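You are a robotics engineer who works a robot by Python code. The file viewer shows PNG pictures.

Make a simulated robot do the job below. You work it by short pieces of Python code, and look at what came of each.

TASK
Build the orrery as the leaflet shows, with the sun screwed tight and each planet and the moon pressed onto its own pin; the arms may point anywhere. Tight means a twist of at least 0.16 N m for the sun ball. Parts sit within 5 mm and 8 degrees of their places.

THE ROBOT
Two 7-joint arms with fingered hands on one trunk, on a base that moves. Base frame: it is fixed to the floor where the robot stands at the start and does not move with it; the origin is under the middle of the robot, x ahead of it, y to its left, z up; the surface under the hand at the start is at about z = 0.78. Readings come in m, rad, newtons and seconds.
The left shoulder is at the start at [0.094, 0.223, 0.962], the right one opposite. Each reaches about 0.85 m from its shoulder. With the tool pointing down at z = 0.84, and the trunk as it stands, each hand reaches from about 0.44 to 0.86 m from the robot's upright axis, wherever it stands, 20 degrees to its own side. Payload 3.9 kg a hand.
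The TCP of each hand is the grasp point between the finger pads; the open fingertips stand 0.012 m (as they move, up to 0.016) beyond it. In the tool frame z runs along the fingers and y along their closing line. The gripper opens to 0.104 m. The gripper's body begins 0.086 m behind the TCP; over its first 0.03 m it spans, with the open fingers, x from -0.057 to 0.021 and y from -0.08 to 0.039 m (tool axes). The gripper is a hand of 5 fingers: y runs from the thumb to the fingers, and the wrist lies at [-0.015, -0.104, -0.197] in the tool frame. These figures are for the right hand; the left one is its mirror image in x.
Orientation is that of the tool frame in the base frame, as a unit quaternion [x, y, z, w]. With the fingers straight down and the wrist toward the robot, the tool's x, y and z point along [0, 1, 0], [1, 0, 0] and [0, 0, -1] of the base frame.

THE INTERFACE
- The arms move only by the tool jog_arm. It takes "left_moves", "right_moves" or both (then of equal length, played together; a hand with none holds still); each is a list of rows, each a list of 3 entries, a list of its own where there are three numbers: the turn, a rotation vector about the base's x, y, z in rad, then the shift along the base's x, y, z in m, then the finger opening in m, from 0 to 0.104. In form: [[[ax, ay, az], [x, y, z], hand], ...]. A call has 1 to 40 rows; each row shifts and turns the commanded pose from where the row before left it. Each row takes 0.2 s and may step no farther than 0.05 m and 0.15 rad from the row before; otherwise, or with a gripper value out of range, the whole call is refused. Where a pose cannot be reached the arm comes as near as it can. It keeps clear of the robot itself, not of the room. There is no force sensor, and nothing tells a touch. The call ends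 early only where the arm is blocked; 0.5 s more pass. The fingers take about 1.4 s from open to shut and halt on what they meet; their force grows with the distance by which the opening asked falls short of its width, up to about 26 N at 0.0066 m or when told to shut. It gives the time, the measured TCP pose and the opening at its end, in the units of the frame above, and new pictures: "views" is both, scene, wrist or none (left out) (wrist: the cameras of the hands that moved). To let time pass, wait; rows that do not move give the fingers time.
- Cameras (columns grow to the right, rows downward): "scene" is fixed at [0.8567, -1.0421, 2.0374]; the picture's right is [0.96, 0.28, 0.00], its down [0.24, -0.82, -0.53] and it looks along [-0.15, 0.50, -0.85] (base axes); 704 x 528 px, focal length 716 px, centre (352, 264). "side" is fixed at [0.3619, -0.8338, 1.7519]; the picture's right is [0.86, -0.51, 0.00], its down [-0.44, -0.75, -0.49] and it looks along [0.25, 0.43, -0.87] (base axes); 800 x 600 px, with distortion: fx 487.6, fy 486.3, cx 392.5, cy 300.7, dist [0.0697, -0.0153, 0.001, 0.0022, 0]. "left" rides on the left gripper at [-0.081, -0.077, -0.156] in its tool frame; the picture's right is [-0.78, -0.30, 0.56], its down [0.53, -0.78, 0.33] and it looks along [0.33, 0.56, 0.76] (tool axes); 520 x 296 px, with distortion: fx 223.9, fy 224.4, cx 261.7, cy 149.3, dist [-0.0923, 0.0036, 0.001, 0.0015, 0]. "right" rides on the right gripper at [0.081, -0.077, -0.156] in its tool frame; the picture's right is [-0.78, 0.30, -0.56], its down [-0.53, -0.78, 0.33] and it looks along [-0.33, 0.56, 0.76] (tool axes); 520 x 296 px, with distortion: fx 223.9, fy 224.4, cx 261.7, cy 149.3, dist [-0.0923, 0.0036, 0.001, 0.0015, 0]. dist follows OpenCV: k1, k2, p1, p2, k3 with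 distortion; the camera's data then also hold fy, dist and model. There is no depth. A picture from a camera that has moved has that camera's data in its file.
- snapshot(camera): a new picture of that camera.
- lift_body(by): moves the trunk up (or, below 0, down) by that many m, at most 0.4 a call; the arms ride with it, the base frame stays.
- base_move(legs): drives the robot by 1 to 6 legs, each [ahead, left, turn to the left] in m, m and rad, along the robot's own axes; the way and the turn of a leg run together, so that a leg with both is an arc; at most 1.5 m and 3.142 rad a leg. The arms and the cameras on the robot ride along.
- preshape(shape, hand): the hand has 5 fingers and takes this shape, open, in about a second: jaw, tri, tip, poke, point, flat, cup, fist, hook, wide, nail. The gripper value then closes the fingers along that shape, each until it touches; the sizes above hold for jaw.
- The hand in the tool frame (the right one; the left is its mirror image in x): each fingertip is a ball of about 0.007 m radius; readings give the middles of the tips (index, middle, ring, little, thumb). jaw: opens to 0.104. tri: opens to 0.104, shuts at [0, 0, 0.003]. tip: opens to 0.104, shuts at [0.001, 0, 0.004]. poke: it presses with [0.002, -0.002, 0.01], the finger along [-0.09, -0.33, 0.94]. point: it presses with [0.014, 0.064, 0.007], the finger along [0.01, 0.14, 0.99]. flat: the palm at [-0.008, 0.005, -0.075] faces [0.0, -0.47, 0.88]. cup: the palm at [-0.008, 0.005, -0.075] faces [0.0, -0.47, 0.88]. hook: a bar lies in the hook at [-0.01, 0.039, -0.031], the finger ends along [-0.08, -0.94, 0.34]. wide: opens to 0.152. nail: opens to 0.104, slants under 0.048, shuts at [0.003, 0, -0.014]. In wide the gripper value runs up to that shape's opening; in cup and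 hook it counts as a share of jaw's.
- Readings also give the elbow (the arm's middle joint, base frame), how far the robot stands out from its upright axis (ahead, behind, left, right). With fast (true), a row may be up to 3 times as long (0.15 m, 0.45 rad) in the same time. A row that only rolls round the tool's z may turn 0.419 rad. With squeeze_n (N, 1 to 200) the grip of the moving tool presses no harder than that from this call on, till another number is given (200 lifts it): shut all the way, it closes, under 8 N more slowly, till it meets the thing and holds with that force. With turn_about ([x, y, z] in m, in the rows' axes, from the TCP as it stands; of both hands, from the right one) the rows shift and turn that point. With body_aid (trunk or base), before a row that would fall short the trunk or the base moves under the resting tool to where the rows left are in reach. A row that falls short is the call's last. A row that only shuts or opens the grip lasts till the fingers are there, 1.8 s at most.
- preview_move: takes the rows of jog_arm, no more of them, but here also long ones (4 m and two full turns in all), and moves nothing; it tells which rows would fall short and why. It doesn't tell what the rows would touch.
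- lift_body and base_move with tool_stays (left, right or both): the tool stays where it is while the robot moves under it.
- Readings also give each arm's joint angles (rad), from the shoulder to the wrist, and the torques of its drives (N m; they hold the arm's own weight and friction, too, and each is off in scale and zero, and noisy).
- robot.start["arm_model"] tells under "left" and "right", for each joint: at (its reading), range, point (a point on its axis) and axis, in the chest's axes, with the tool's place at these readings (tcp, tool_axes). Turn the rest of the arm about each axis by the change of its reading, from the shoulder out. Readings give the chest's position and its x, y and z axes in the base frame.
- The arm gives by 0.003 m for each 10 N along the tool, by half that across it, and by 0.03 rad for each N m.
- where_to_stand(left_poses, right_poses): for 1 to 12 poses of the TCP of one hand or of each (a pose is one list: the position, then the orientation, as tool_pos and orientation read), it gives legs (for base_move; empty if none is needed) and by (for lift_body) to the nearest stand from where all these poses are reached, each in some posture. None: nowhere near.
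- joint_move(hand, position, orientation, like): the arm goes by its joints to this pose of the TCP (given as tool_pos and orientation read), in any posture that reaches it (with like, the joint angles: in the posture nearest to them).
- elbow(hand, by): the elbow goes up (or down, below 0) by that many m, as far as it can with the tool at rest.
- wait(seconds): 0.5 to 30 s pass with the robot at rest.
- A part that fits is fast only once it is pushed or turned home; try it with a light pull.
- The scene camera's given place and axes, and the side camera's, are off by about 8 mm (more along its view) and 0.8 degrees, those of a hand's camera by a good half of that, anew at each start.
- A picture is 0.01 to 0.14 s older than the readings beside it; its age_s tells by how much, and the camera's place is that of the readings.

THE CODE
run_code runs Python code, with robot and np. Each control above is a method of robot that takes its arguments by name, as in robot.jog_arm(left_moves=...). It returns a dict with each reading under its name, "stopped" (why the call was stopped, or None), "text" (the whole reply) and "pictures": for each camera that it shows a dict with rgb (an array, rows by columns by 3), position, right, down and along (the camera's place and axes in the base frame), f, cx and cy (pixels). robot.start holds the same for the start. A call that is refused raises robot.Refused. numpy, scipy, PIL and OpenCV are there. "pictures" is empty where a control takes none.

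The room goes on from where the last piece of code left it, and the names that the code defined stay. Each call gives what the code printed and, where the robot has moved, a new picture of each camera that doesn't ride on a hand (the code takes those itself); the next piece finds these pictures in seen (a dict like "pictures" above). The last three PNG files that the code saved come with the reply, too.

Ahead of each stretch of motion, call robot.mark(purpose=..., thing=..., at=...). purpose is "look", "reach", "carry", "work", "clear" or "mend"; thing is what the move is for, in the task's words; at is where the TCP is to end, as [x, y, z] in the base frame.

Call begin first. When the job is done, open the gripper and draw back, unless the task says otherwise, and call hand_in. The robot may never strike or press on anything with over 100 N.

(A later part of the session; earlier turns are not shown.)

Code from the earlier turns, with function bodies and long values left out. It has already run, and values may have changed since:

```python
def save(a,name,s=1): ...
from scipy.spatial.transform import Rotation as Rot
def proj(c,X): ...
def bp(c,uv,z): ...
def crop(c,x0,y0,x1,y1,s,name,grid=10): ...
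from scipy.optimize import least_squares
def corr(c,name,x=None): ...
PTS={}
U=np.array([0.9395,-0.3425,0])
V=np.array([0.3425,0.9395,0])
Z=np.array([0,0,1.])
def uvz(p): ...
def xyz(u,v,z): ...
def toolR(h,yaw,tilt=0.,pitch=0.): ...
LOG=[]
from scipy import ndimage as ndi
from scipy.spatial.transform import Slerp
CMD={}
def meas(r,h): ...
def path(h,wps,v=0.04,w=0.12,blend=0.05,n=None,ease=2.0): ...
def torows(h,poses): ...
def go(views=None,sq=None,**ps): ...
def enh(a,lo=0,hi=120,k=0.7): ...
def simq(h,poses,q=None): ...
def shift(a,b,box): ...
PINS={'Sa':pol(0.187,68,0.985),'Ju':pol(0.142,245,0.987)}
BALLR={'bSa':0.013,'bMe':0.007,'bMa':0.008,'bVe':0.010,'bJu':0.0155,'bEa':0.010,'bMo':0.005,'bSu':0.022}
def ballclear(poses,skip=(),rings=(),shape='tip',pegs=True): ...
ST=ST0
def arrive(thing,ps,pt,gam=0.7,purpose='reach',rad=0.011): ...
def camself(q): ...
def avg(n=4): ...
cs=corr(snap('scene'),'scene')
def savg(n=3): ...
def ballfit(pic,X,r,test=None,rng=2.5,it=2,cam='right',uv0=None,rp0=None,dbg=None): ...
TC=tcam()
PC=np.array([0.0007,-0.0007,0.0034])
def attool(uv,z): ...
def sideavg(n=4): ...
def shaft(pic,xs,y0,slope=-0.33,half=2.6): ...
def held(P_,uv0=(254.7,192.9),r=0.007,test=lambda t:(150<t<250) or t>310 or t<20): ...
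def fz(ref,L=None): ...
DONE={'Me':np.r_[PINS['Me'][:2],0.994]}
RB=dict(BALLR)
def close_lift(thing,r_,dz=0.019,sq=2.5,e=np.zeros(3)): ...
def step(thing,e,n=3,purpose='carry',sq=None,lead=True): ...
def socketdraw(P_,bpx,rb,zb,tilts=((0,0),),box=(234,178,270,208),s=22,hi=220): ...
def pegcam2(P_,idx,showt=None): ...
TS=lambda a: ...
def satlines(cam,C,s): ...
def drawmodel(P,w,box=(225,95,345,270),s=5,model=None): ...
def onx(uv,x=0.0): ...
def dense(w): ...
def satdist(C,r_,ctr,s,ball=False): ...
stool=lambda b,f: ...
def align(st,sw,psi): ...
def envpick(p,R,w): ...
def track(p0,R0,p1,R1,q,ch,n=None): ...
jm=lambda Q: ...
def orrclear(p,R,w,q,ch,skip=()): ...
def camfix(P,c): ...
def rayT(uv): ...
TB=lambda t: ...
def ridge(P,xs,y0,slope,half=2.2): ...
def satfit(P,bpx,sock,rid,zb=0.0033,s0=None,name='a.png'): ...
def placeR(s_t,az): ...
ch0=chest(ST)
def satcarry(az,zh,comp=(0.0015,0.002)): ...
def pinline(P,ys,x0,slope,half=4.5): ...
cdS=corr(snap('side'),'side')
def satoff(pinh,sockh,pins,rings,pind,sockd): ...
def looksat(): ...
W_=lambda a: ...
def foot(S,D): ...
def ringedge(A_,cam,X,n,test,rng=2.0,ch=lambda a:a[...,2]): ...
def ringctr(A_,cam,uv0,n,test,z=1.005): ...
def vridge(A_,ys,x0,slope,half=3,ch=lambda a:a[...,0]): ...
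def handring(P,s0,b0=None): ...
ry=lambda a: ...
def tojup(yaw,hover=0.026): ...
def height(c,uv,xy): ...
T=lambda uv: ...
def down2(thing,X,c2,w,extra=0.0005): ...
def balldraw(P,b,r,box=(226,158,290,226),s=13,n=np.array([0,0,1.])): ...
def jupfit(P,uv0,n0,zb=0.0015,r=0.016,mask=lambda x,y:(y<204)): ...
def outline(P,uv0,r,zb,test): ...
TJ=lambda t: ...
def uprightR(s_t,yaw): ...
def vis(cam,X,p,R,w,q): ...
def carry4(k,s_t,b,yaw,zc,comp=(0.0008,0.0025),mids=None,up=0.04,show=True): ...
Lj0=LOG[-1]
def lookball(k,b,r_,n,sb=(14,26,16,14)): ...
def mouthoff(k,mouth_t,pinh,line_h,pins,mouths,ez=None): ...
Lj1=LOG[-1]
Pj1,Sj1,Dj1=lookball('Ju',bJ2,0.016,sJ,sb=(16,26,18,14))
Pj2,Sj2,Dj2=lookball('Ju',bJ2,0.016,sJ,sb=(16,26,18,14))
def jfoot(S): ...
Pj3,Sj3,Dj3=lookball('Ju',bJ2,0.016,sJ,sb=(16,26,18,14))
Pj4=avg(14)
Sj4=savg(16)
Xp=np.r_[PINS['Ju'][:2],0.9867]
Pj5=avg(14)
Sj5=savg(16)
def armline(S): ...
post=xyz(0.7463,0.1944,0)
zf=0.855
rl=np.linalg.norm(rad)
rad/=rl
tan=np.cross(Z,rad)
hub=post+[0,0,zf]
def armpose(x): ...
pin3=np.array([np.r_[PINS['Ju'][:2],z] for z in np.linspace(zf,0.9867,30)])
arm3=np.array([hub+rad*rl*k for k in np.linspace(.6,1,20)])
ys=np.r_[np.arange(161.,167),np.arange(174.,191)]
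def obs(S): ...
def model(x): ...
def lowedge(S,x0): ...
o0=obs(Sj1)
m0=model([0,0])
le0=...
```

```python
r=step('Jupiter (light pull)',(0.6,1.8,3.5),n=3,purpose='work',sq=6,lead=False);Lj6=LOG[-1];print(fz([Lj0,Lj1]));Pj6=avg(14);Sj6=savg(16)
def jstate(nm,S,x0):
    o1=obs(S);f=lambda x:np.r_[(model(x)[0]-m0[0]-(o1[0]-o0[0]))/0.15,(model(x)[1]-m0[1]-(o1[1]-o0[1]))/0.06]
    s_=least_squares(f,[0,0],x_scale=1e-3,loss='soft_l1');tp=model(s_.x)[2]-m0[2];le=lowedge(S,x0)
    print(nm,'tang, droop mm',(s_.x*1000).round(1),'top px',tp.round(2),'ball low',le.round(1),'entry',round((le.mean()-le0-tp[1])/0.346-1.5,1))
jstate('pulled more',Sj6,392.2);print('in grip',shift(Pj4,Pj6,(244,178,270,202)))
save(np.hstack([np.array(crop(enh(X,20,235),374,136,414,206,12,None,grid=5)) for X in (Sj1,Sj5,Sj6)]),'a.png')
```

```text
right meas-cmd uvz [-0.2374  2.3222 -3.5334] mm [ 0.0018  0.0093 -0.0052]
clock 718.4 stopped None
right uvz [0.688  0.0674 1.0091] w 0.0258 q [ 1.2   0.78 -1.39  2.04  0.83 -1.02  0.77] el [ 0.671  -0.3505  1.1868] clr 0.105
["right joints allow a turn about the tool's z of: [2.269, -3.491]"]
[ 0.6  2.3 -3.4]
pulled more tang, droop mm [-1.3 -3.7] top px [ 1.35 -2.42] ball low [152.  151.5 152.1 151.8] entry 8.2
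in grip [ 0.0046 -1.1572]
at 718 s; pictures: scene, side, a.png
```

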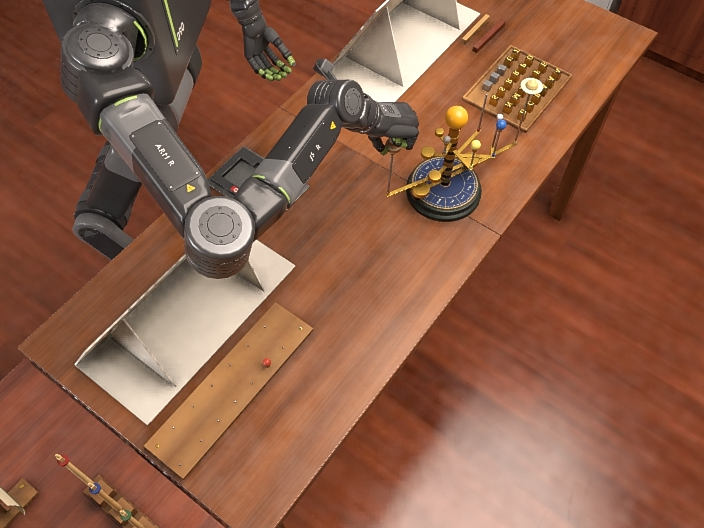

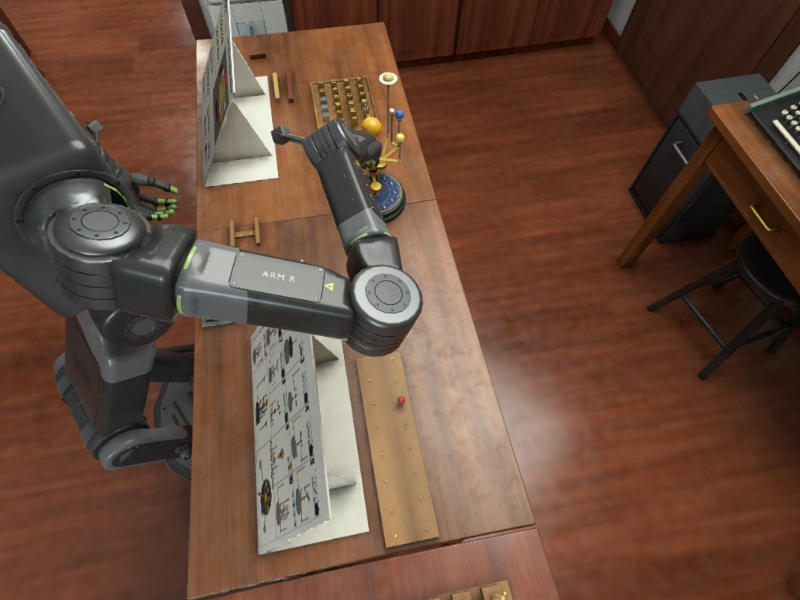

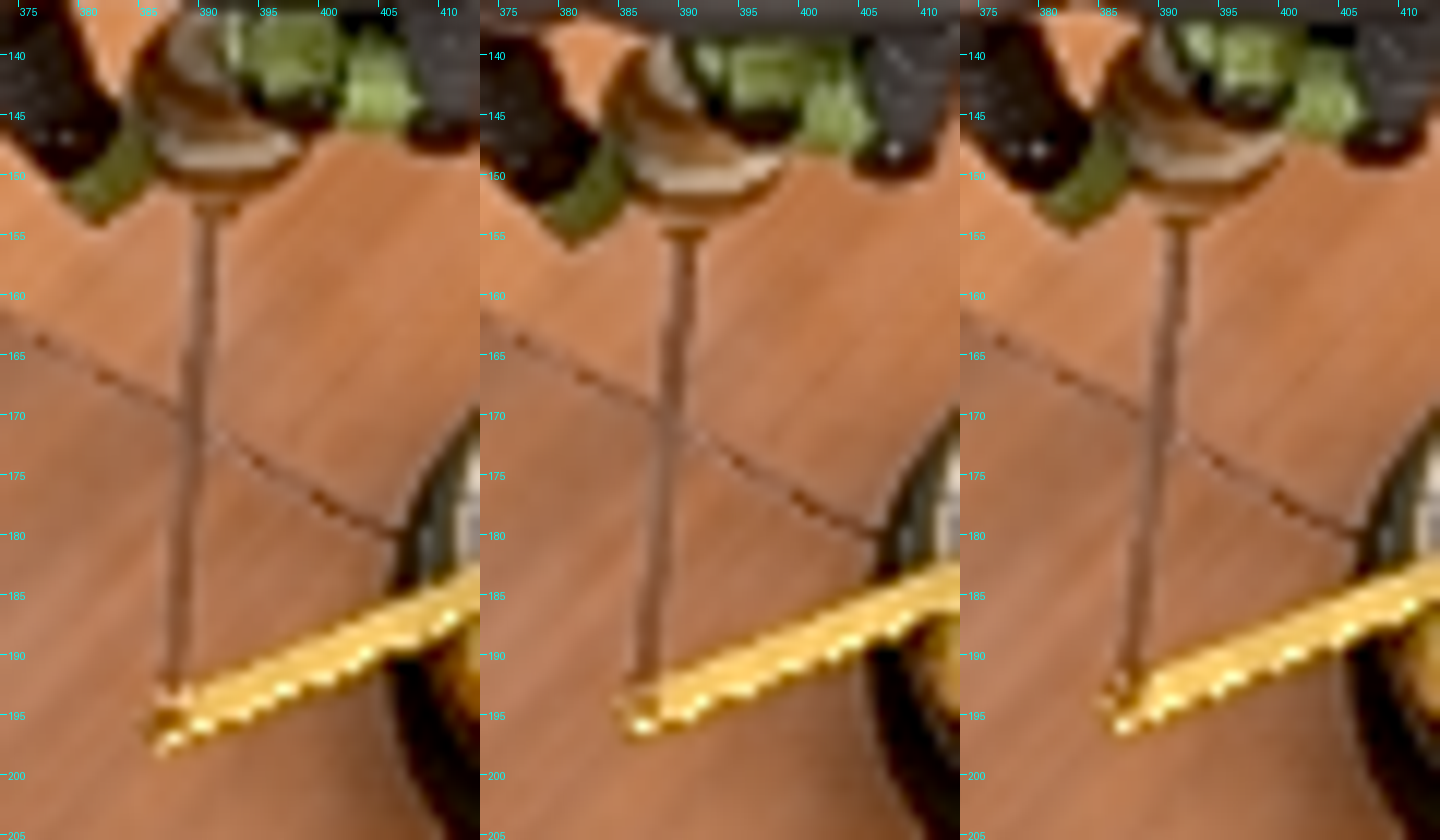

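```python
DONE['Ju']=np.r_[PINS['Ju'][:2]+xyz(-.0015,.0007,0)[:2],0.9867+0.016]
p0,Rc,_=CMD['right'];p1=p0+xyz(-0.0011,-0.0025,-0.0055)
ps1=[(p0+(p1-p0)*.5,Rc,0.0),(p1,Rc,0.0),(p1,Rc,0.045)]+[(p1+[0,0,d],Rc,0.045) for d in (.006,.018,.034)]
sv=CMD['right'];CMD['right']=list(ps1[-1]);pu=ps1[-1][0]
k='bMa';Rg=toolR('right',135,0,0);w=2*RB[k]+0.014;pg=np.r_[(PTS[k]-Rg@PC)[:2],0.805+RB[k]+0.024]+xyz(0.0,-0.002,0);sl=Slerp([0,1],Rot.from_matrix([Rc,Rg]));f=lambda a:sl(a).as_matrix()
ps2=path('right',[(pu+[0,0,.022],None,.045),(xyz(0.725,-0.08,1.04),f(.25),.035),(xyz(0.735,-0.25,0.925),f(.7),w),(pg+[0,0,.04],Rg,w),(pg,None,None)],v=0.04,w=0.13,blend=0.045,ease=2.5)
Q,cl=simq('right',ps2);print(len(ps2),'cl',cl.min().round(3),'oc',min(orrclear(p,R,w_,q,ch0,skip=('table',)) for (p,R,w_),q in zip(ps2,Q)),'q6',np.abs(Q[:,5]).min().round(2),'cam',min(camself(q) for q in Q).round(3),ballclear(ps2))
CMD['right']=sv;rp=robot.preview_move(right_moves=torows('right',ps1+ps2));print(rp['text'][:40]);assert 'every row is in reach' in rp['text'] and cl.min()>.04
robot.mark(purpose='clear',thing='Jupiter',at=ps1[-1][0].tolist())
r=go(right=ps1,sq=2.5);save(avg(4)['rgb'],'c.png',2)
pic=arrive('Mars',ps2,PTS['bMa'],rad=0.0078)
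```

```text
15 cl 0.079 oc (0.03260682761029168, 'Ju') q6 0.8 cam 0.085 (0.0216, 'bMa', 0, 14)
every row is in reach
right fingertips a
right meas-cmd uvz [ 0.2587  1.5153 -1.3334] mm [-0.0025  0.0055 -0.0028]
clock 721.0 stopped None
right uvz [0.6874 0.0641 1.0398] w 0.0453 q [ 1.25  0.8  -1.35  2.07  0.91 -1.07  0.76] el [ 0.6753 -0.3528  1.2044] clr 0.117
["right joints allow a turn about the tool's z of: [2.269, -3.491]"]
15 cl 0.079 minq6 0.81 [ 0.83  1.35 -1.47  1.36  2.21 -1.22 -2.18]
right meas-cmd uvz [ 0.7264  2.3405 -0.4   ] mm [-0.0066  0.0029 -0.0108]
clock 725.1 stopped None
right uvz [ 0.7103 -0.3497  0.8364] w 0.0304 q [ 0.81  1.35 -1.44  1.38  2.19 -1.22 -2.14] el [ 0.5743 -0.5147  1.2168] clr 0.077
["right joints allow a turn about the tool's z of: [1.396, -1.571]"]
[-0.38 -0.15 -0.04  0.47 -0.26  0.15 -0.12] tcp2 [ 0.7096 -0.3498  0.836 ]
at 725 s; pictures: scene, side, c.png, a.png, b.png
```

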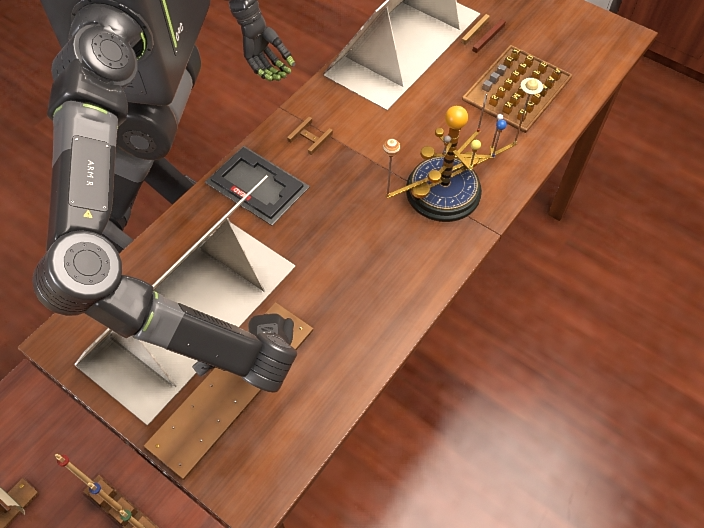

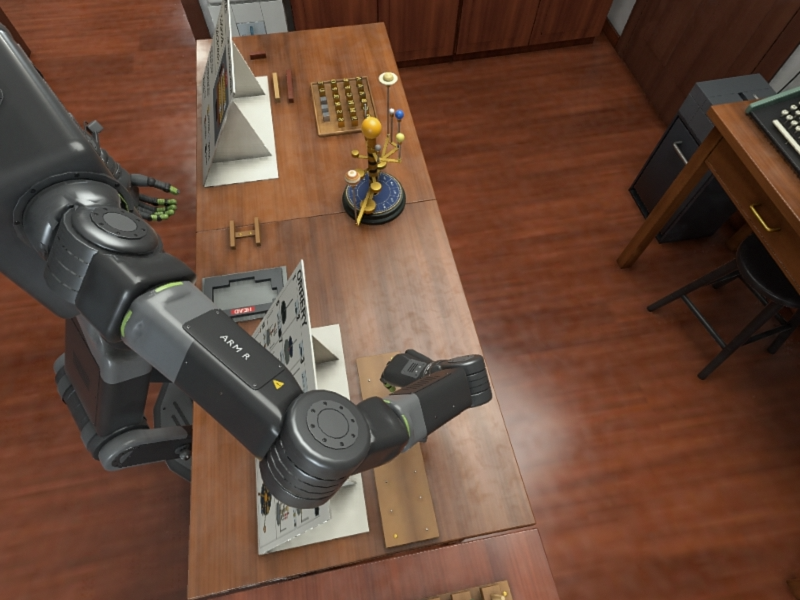

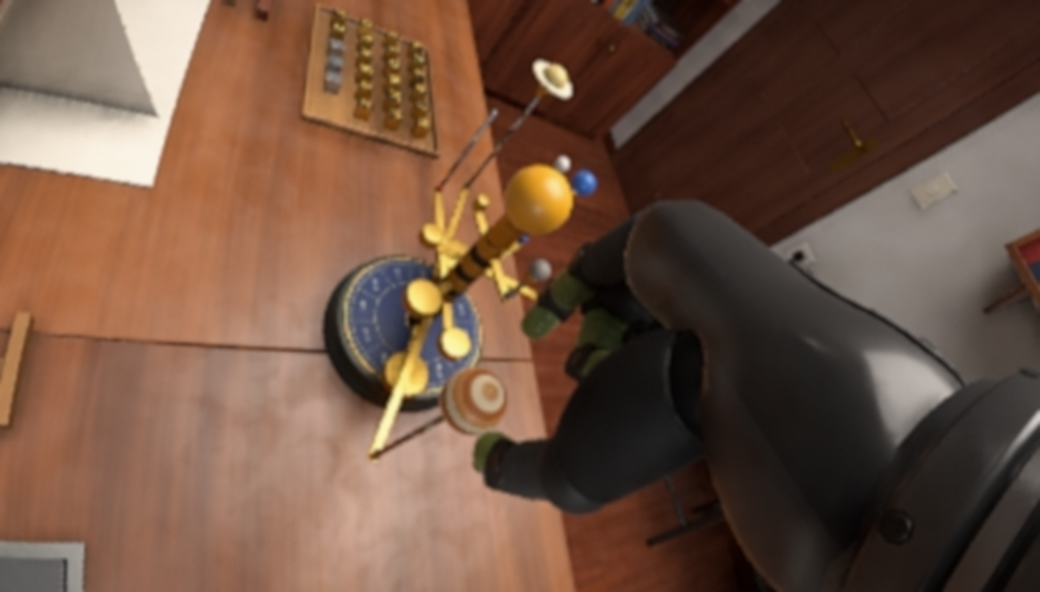

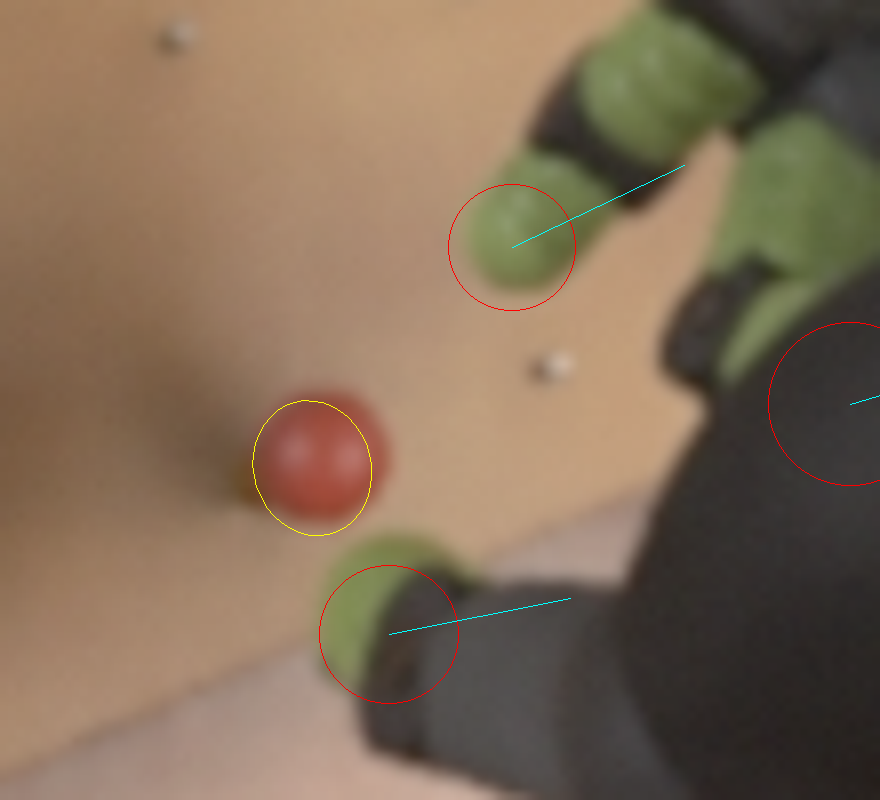

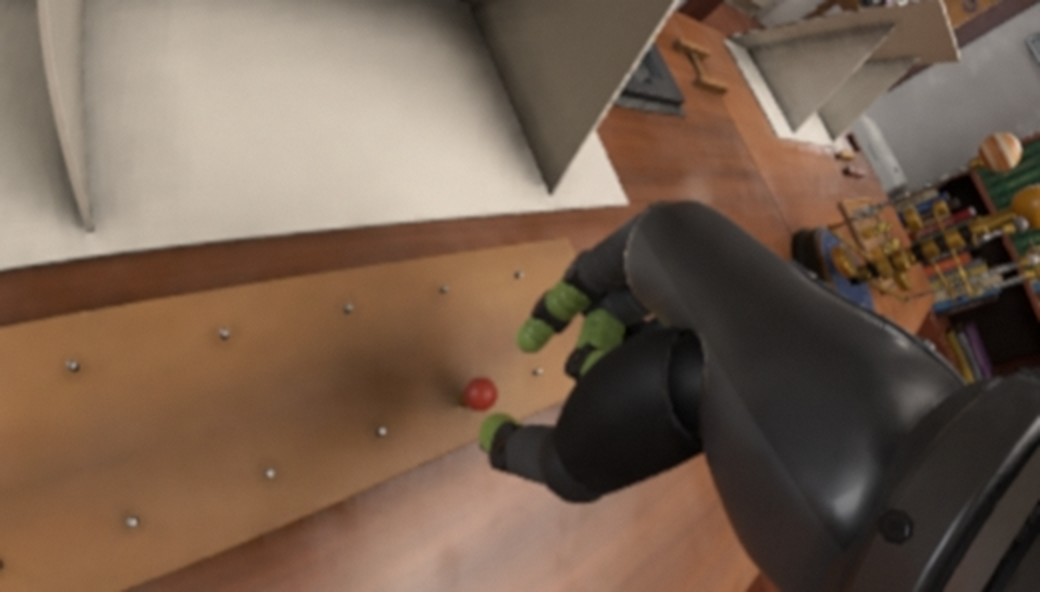

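```python
P_=avg(10);c=corr(P_,'right');o=ballfit(P_,PTS['bMa'],0.0078,rng=3.5);print(o['uv'],o['n'],o['al']*224)
pc=pegcam2(P_,[0,1,2,3,4,6]);print(pc,c['position'][2])
c2=dict(c);c2['position']=c['position']+xyz(*pc[1]/1000);X=bp(c2,o['uv'],0.7983+0.008);print(uvz(X),'r',np.linalg.norm(X-c2['position'])*np.sin(o['al']))
b=TC['position']+np.linalg.norm(X-c2['position'])*rayT(o['uv']);print(b*1000,'dz by rule',pc[0][2]-0.9557-.008,meas(ST,'right')[0][2]-.811)
```

```text
[240.0444 196.6084] 58 7.952935952133288
(array([ 0.7095, -0.4578,  0.9895]), array([ 1.4, -1.1,  0.6]), array([-0.1, -0.3,  0.3,  0.1, -0.2,  0.2,  0.1,  0. , -0.5, -0. ,  0.2, -0.1])) 0.9888908922577629
[ 0.7103 -0.3511  0.8063] r 0.007525442224285877
[-0.1717 -0.1305 29.932 ] dz by rule 0.02581588552239534 0.025399999999999978
at 725 s; pictures: none, as the robot has not moved
```

```python
GJ=np.array([0.0001,-0.0003,0.0038]);RB['bMa']=0.0076
P_=down2('Mars',X,c2,0.027,extra=-0.0002);pc=pegcam2(P_,[0,1,2,3,6]);print(pc)
o=ballfit(P_,meas(ST,'right')[0],0.0076,rng=3,uv0=(254.8,191));print(o['uv'],o['n'],proj(TC,GJ))
zb=0.0038+(pc[0][2]-0.9895+0.0261);print('ball in tool',attool(o['uv'],zb)*1000)
save(balldraw(P_,GJ,0.0076,box=(232,165,282,220),s=16),'a.png')
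```

```text
b [-0.1717 -0.1305 29.932 ] e [  0.0722   0.312  -25.932 ]
right meas-cmd uvz [0.8851 1.687  0.032 ] mm [-0.0066  0.0029 -0.0108]
clock 726.0 stopped None
right uvz [ 0.7105 -0.35    0.8109] w 0.028 q [ 0.77  1.3  -1.44  1.31  2.2  -1.19 -2.19] el [ 0.5797 -0.5071  1.2007] clr 0.066
["right joints allow a turn about the tool's z of: [1.222, -1.571]"]
[0.0001, 0.0206, 0.0045] [0.0003, -0.021, 0.0033] cam z 0.9625
(array([ 0.71  , -0.458 ,  0.9635]), array([-0.1, -1.8,  1.1]), array([ 0.1, -0.2,  0.3, -0.1, -0.6,  0.1, -0.2,  0.1,  0.2, -0. ]))
[255.1396 190.5315] 47 [[254.7786 191.1244]]
ball in tool [-0.1005  0.4041  3.9345]
at 726 s; pictures: scene, side, a.png
```

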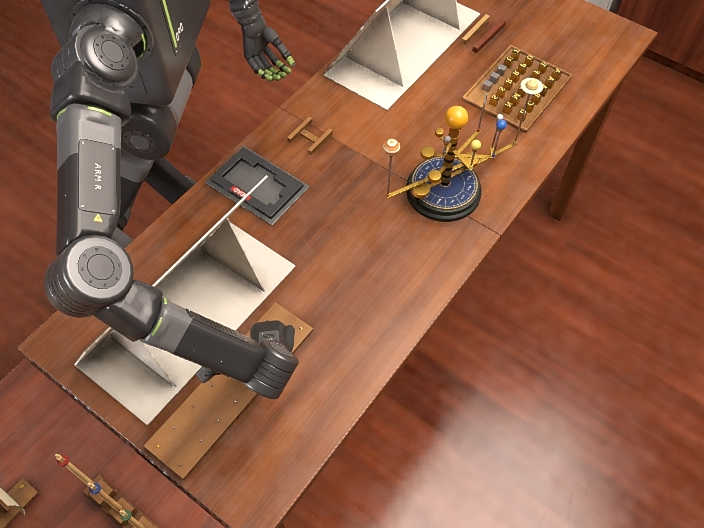

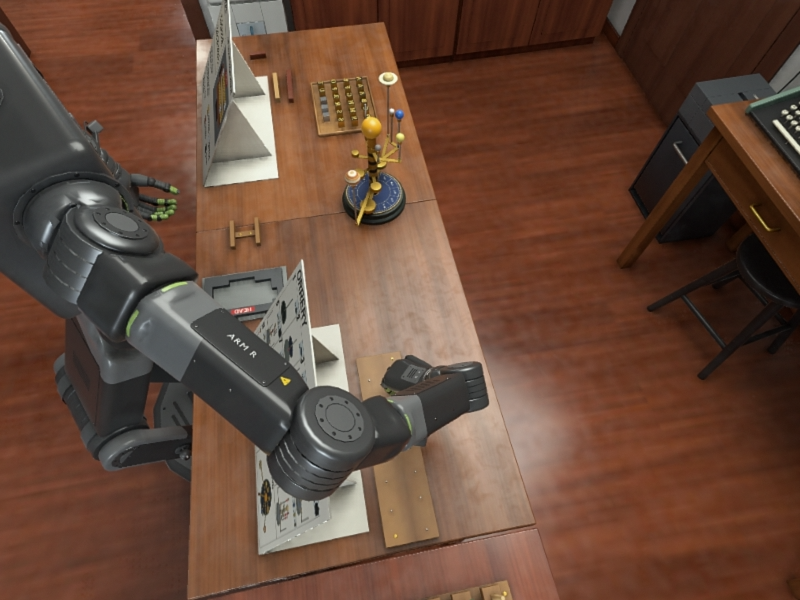

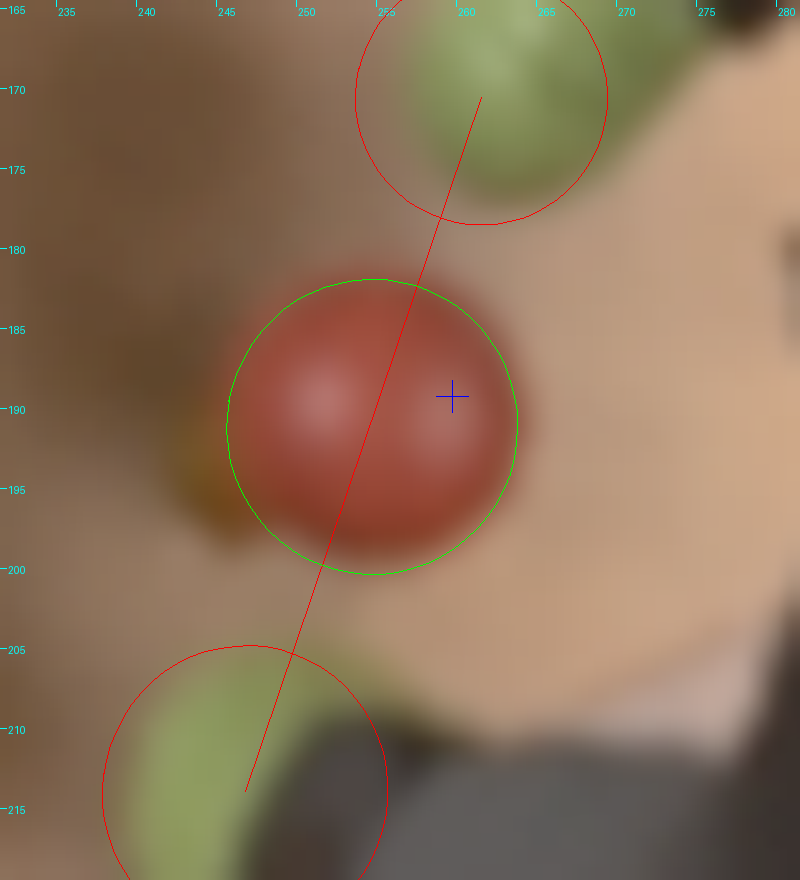

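```python
Pb,bpx=close_lift('Mars',0.0076,0.018);BALLR.pop('bMa',None)
Pb=avg(14);save(socketdraw(Pb,bpx,0.0076,0.004,((0,0),(0,7),(0,-7)),s=26),'b.png')
```

```text
right meas-cmd uvz [0.9879 1.4051 0.132 ] mm [-0.0066  0.0029 -0.0108]
clock 727.3 stopped None
right uvz [ 0.7106 -0.3503  0.811 ] w 0.0102 q [ 0.77  1.3  -1.44  1.31  2.2  -1.19 -2.19] el [ 0.5797 -0.5071  1.2007] clr 0.066
["right joints allow a turn about the tool's z of: [1.222, -1.571]"]
ball px [255.38 191.06] 25 9.4
right meas-cmd uvz [ 0.5847  3.3869 -1.268 ] mm [-0.0066  0.0029 -0.0108]
clock 729.3 stopped None
right uvz [ 0.7102 -0.3483  0.8276] w 0.0097 q [ 0.78  1.33 -1.42  1.36  2.18 -1.21 -2.16] el [ 0.5772 -0.5121  1.2085] clr 0.073
["right joints allow a turn about the tool's z of: [1.745, -1.571]"]
ball px [255.34 191.62] 23 9.38
[0.0009, 0.0115, 0.004] [0.0004, -0.0152, 0.0027]
at 729 s; pictures: scene, side, a.png, b.png
```

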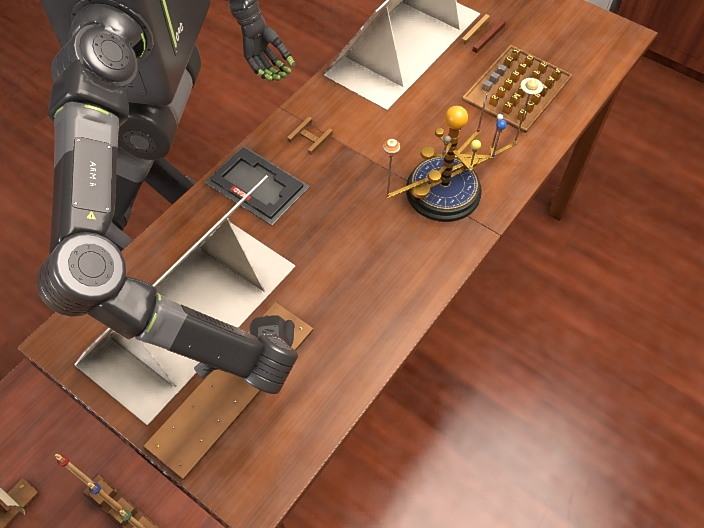

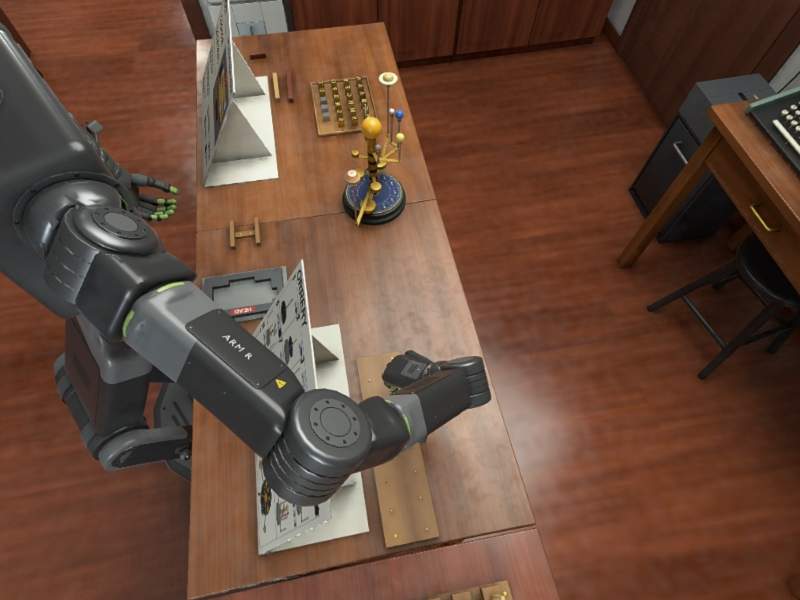

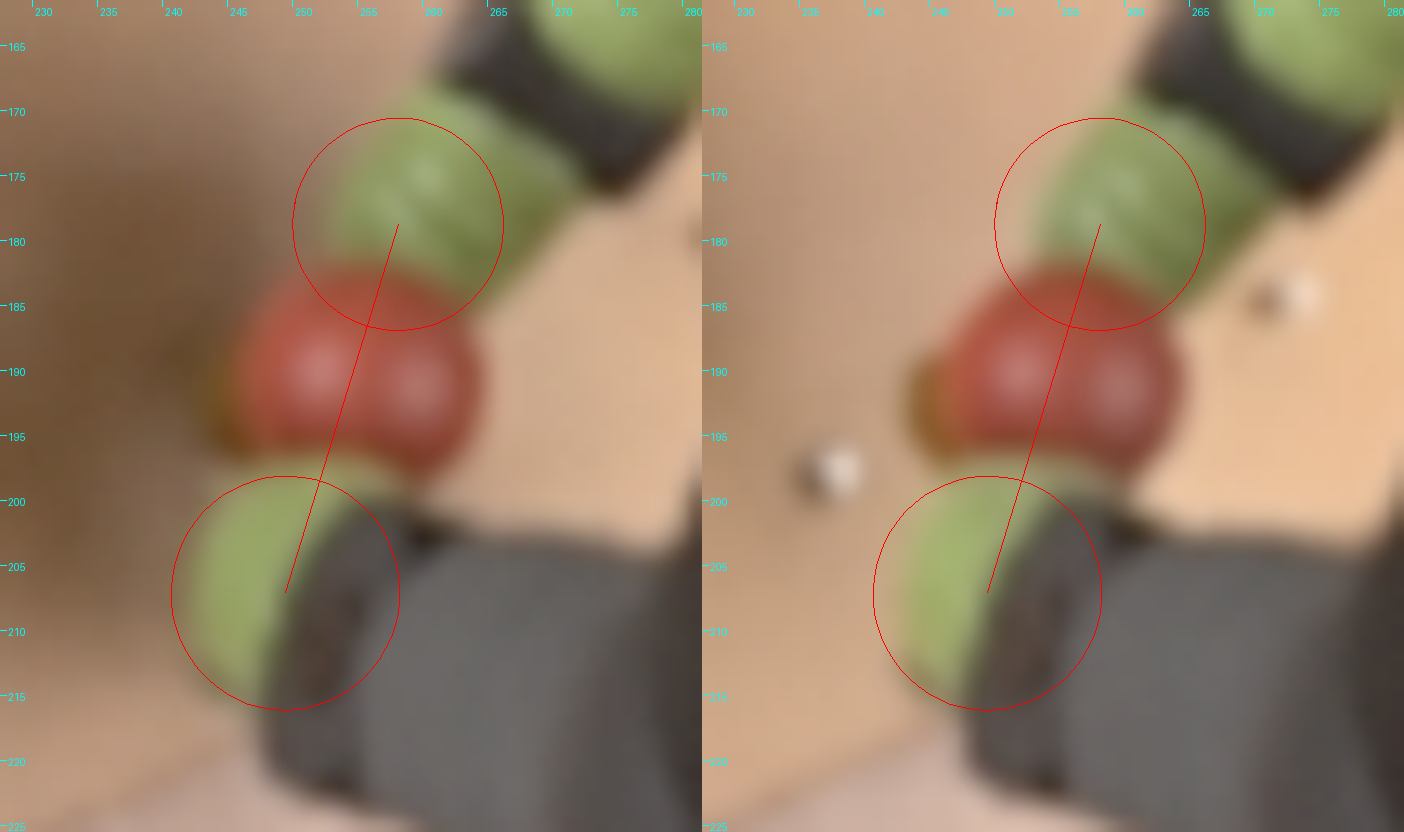

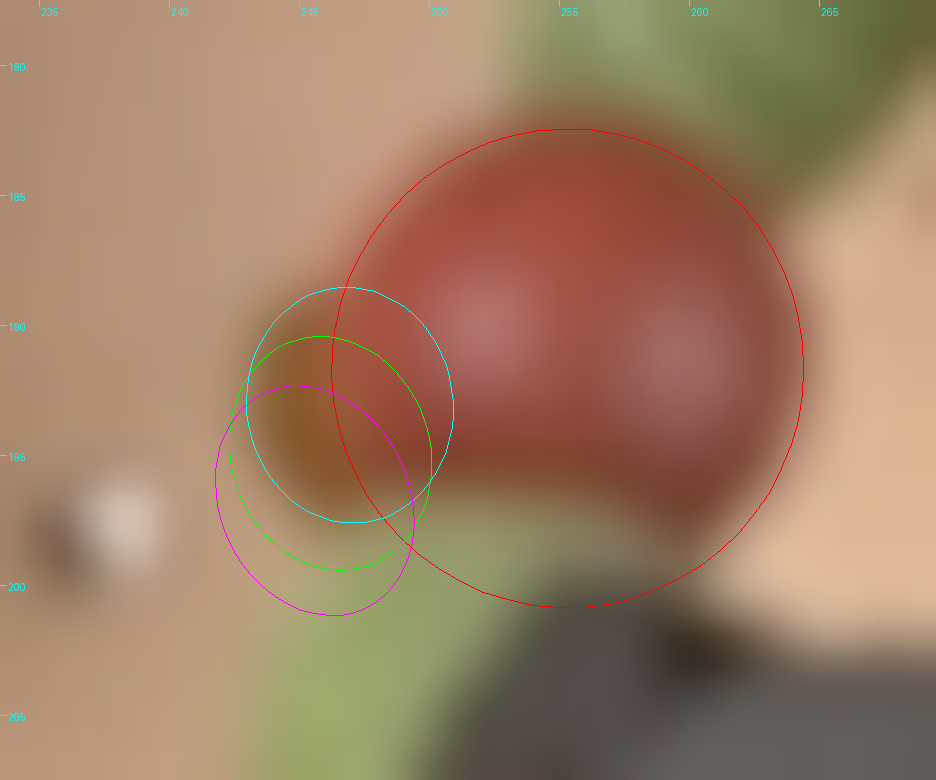

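```python
sM=np.array([0,0.12,1.]);sM/=np.linalg.norm(sM);bM=attool(bpx,0.004);RB['bSa']=0.0225
print(uvz(bp(cs,np.array([485.2,92.8]),0.9867)),uvz(PINS['Ma']));S_=savg(12);save(np.array(crop(enh(S_,10,235),468,80,502,136,16,None,grid=5)),'a.png')
MM=[((0.745,-0.22,0.925),.25),((0.765,0.0,1.065),.62),((0.76,0.2,1.095),.92)]
for yaw in (30,42,55,68,80): ps=carry4('Ma',sM,bM,yaw,0.9867+0.0151+0.015,mids=MM,up=0.052)
```

```text
[0.7471 0.3056 0.9867] [0.7461 0.3046 0.9886]
30 25 cl 0.076 0.143 oc 0.023 pMa low (0.025813194214328407, 'Sa') held 0.037 q6 0.97 cam 0.085 jm 0.17 [ 1.47 -0.23 -1.52  0.61  1.05 -1.18  0.9 ] vis 0.016 0.015 0.0509
42 25 cl 0.076 0.139 oc 0.023 pMa low (0.022152448666895377, 'Sa') held 0.037 q6 1.02 cam 0.084 jm 0.21 [ 1.47 -0.19 -1.52  0.65  1.13 -1.11  0.68] vis 0.016 0.013 0.0509
55 25 cl 0.076 0.138 oc 0.022 pMa low (0.018709732538960896, 'Sa') held 0.037 q6 1.04 cam 0.083 jm 0.24 [ 1.47 -0.16 -1.51  0.64  1.26 -1.04  0.39] vis 0.014 0.011 0.0509
68 25 cl 0.076 0.138 oc 0.022 pMa low (0.016961739087207967, 'Sa') held 0.038 q6 1.01 cam 0.081 jm 0.23 [ 1.46 -0.17 -1.49  0.57  1.41 -1.01  0.05] vis 0.012 0.01 0.0509
80 25 cl 0.076 0.143 oc 0.022 pMa low (0.017049408014170472, 'Sa') held 0.038 q6 1.03 cam 0.08 jm 0.18 [ 1.46 -0.22 -1.44  0.42  1.55 -1.03 -0.32] vis 0.01 0.009 0.0509
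at 729 s; pictures: a.png
```

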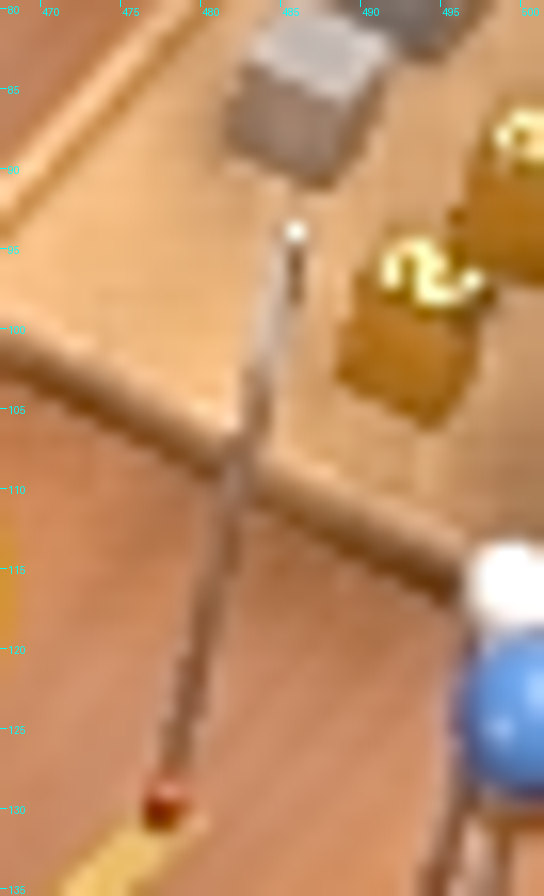

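```python
PINS['Ma']=PINS['Ma']+xyz(0.0022,-0.0002,0)
ps=carry4('Ma',sM,bM,40,0.9867+0.0151+0.014,comp=(0.001,0.002),mids=MM,up=0.052)
rp=robot.preview_move(right_moves=torows('right',ps));assert 'every row is in reach' in rp['text'];Sm00=savg(12);Dm00=sideavg(12)
robot.mark(purpose='carry',thing='Mars',at=ps[-1][0].tolist())
r=go(right=ps,sq=2.5);Lm0=LOG[-1]
def lookmars():
    P=avg(16);S=savg(16);D=sideavg(16);uv=held(P,tuple(bpx),0.0076)
    save(socketdraw(P,uv,0.0076,0.004,((0,7),),box=(218,176,270,208),s=22),'a.png')
    save(np.hstack([np.array(crop(enh(S,10,235),476,74,500,104,26,None,grid=2)),np.array(crop(enh(D,10,220),352,84,376,114,26,None,grid=2))]),'b.png');return P,S,D,uv
Pm0,Sm0,Dm0,uvb=lookmars()
```

```text
40 25 cl 0.076 0.14 oc 0.022 pMa low (0.021791567227697275, 'Sa') held 0.037 q6 1.01 cam 0.084 jm 0.2 [ 1.47 -0.2  -1.52  0.63  1.12 -1.11  0.71] vis 0.016 0.013 0.0509
right meas-cmd uvz [-0.4492  2.9406 -2.6322] mm [ 0.004   0.0019 -0.0129]
clock 735.5 stopped None
right uvz [0.7471 0.3063 1.0171] w 0.0094 q [ 1.48 -0.18 -1.53  0.67  1.12 -1.12  0.74] el [ 0.6082 -0.05    1.2403] clr 0.149
["right joints allow a turn about the tool's z of: [0.349, -0.698]"]
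ball px [255.25 190.73] 25 8.86
at 736 s; pictures: scene, side, a.png, b.png
```

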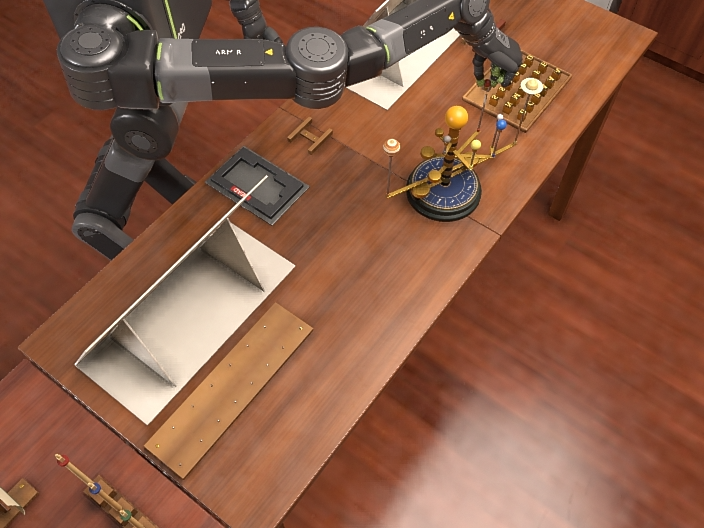

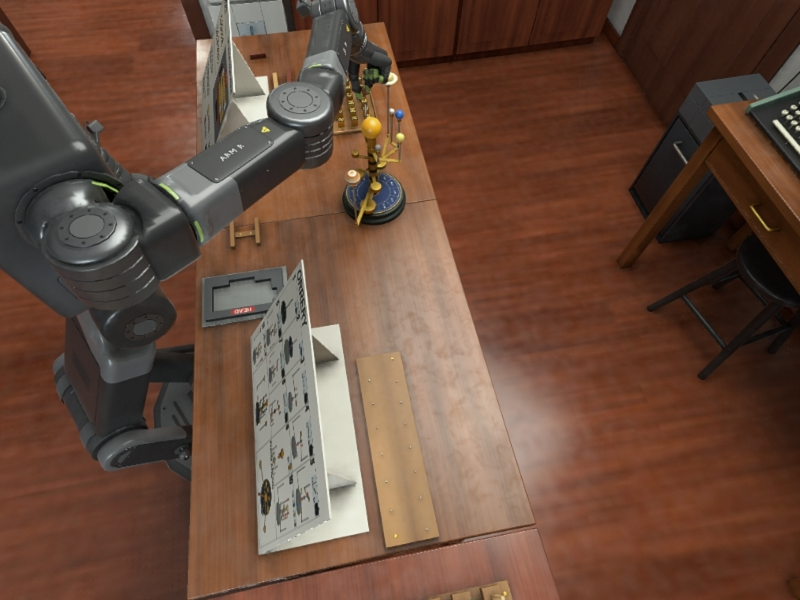

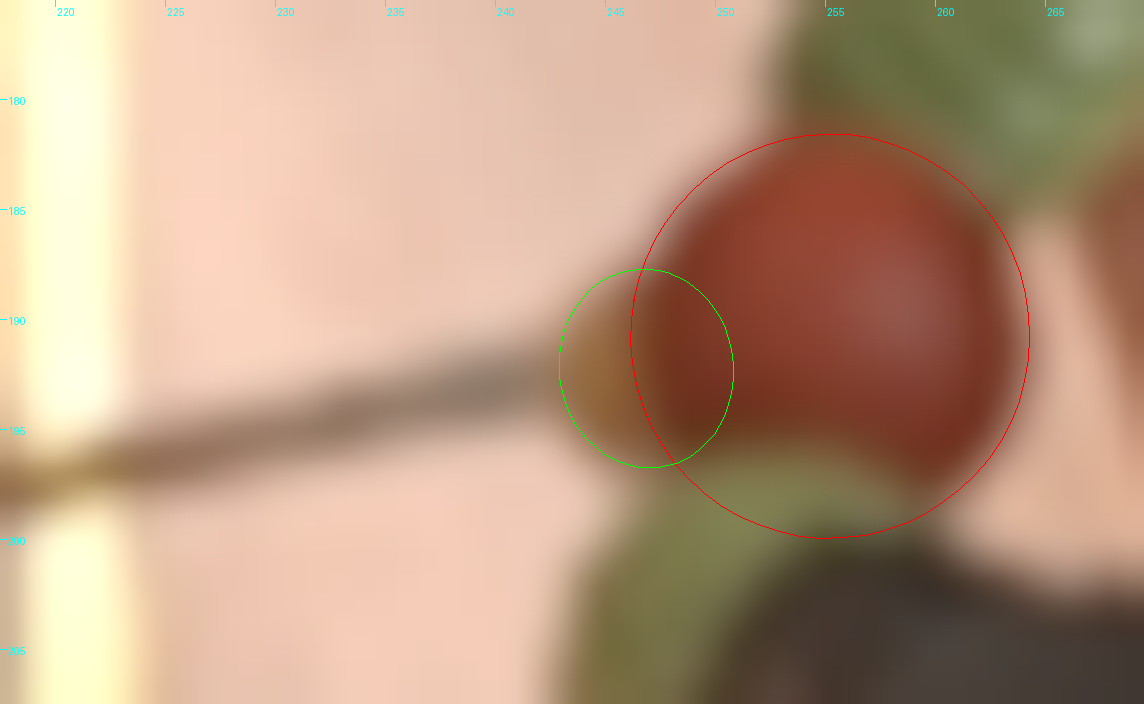

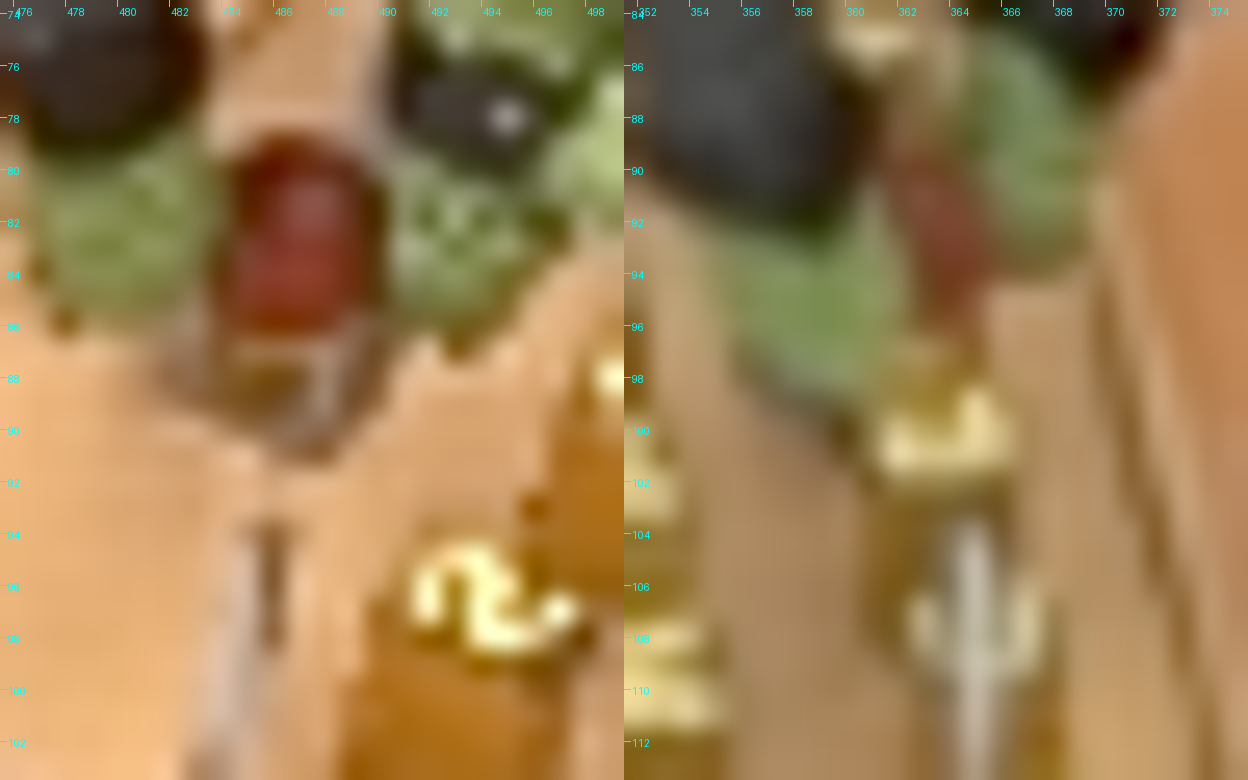

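```python
XpM=np.r_[PINS['Ma'][:2],0.9867]
def marsoff(P,uvb,y0,pins,balls,pind,balld,xs=np.arange(226,241,2.)):
    lh=shaft(P,xs,y0,slope=-0.22);R=CMD['right'][1];mt=attool(uvb,0.004)+sM*0.0151
    def f(e):
        E=proj(TC,np.array([mt-(e+Z*h)@R for h in np.linspace(-.01,.08,46)]));o=[(np.interp(lh[:,0],E[::-1,0],E[::-1,1])-lh[:,1])/0.35/np.sqrt(len(lh))]
        o.append(((proj(cs,XpM+e+Z*.0151)-proj(cs,XpM))[0]-(np.array(balls)-pins))/[.25,.35])
        if pind is not None: o.append(((proj(cdS,XpM+e+Z*.0151)-proj(cdS,XpM))[0]-(np.array(balld)-pind))/[.35,.6])
        return np.concatenate(o)
    s_=least_squares(f,[0,0,.01],x_scale=1e-3);C=np.linalg.pinv(s_.jac.T@s_.jac)
    print('e uvz',(uvz(s_.x)*1000).round(1),'res',s_.fun[len(lh)-1:].round(1),'sd',(np.sqrt(np.diag(C))*1000).round(1));return s_.x
pr_=vridge(Sm0,np.arange(112.,127),481.6,-.22,half=3);pfs=np.polyfit(pr_[:,1],pr_[:,0],1);print(pfs,np.polyval(pfs,93.5))
dxy=(proj(cs,XpM)-proj(cs,XpM-Z*.07))[0];print('slope',dxy[0]/dxy[1],(pr_[:,0]+(93.5-pr_[:,1])*dxy[0]/dxy[1]).mean())
red=lambda S:S[...,0]-S[...,1]*1.0
def redblob(S,x0,y0,h=6):
    a=S[y0-h:y0+h+1,x0-h:x0+h+1];w=np.clip((a[...,0]+3)/(a[...,1]+3)-1.75,0,.35);yy,xx=np.mgrid[y0-h:y0+h+1,x0-h:x0+h+1];w=w*(np.hypot(xx-x0,yy-y0)<5);return np.array([(w*xx).sum(),(w*yy).sum()])/w.sum()
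bs=redblob(Sm0,487,83);print(bs)
e=marsoff(Pm0,uvb,196.0,np.array([485.6,93.5]),(486.6,82.7),np.array([365.0,103.6]),(362.7,92.9))
```

```text
[ -0.2399 508.8357] 486.40057604020166
slope -0.22094801826088653 485.9160873468035
[486.8097  82.8748]
e uvz [-3.4  0.6 12.2] res [ 0.3 -0.4 -0.5  0.7  0.5] sd [0.4 0.5 0.9]
at 736 s; pictures: none, as the robot has not moved
```

```python
r=step('Mars',(3.3,-0.6,-9.6),n=4);Lm1=LOG[-1];Pm1,Sm1,Dm1,uvb=lookmars();bs1=redblob(Sm1,487,87);print(bs1,bs1-bs)
```

```text
right meas-cmd uvz [ 0.9406  4.3988 -1.0322] mm [ 0.0045  0.0039 -0.013 ]
clock 736.7 stopped None
right uvz [0.7518 0.3072 1.0091] w 0.0094 q [ 1.46 -0.19 -1.52  0.64  1.12 -1.1   0.72] el [ 0.6055 -0.0464  1.2353] clr 0.145
["right joints allow a turn about the tool's z of: [0.349, -0.698]"]
ball px [255.27 190.92] 23 8.96
[487.6782  88.1685] [0.8685 5.2937]
at 737 s; pictures: scene, side, a.png, b.png
```

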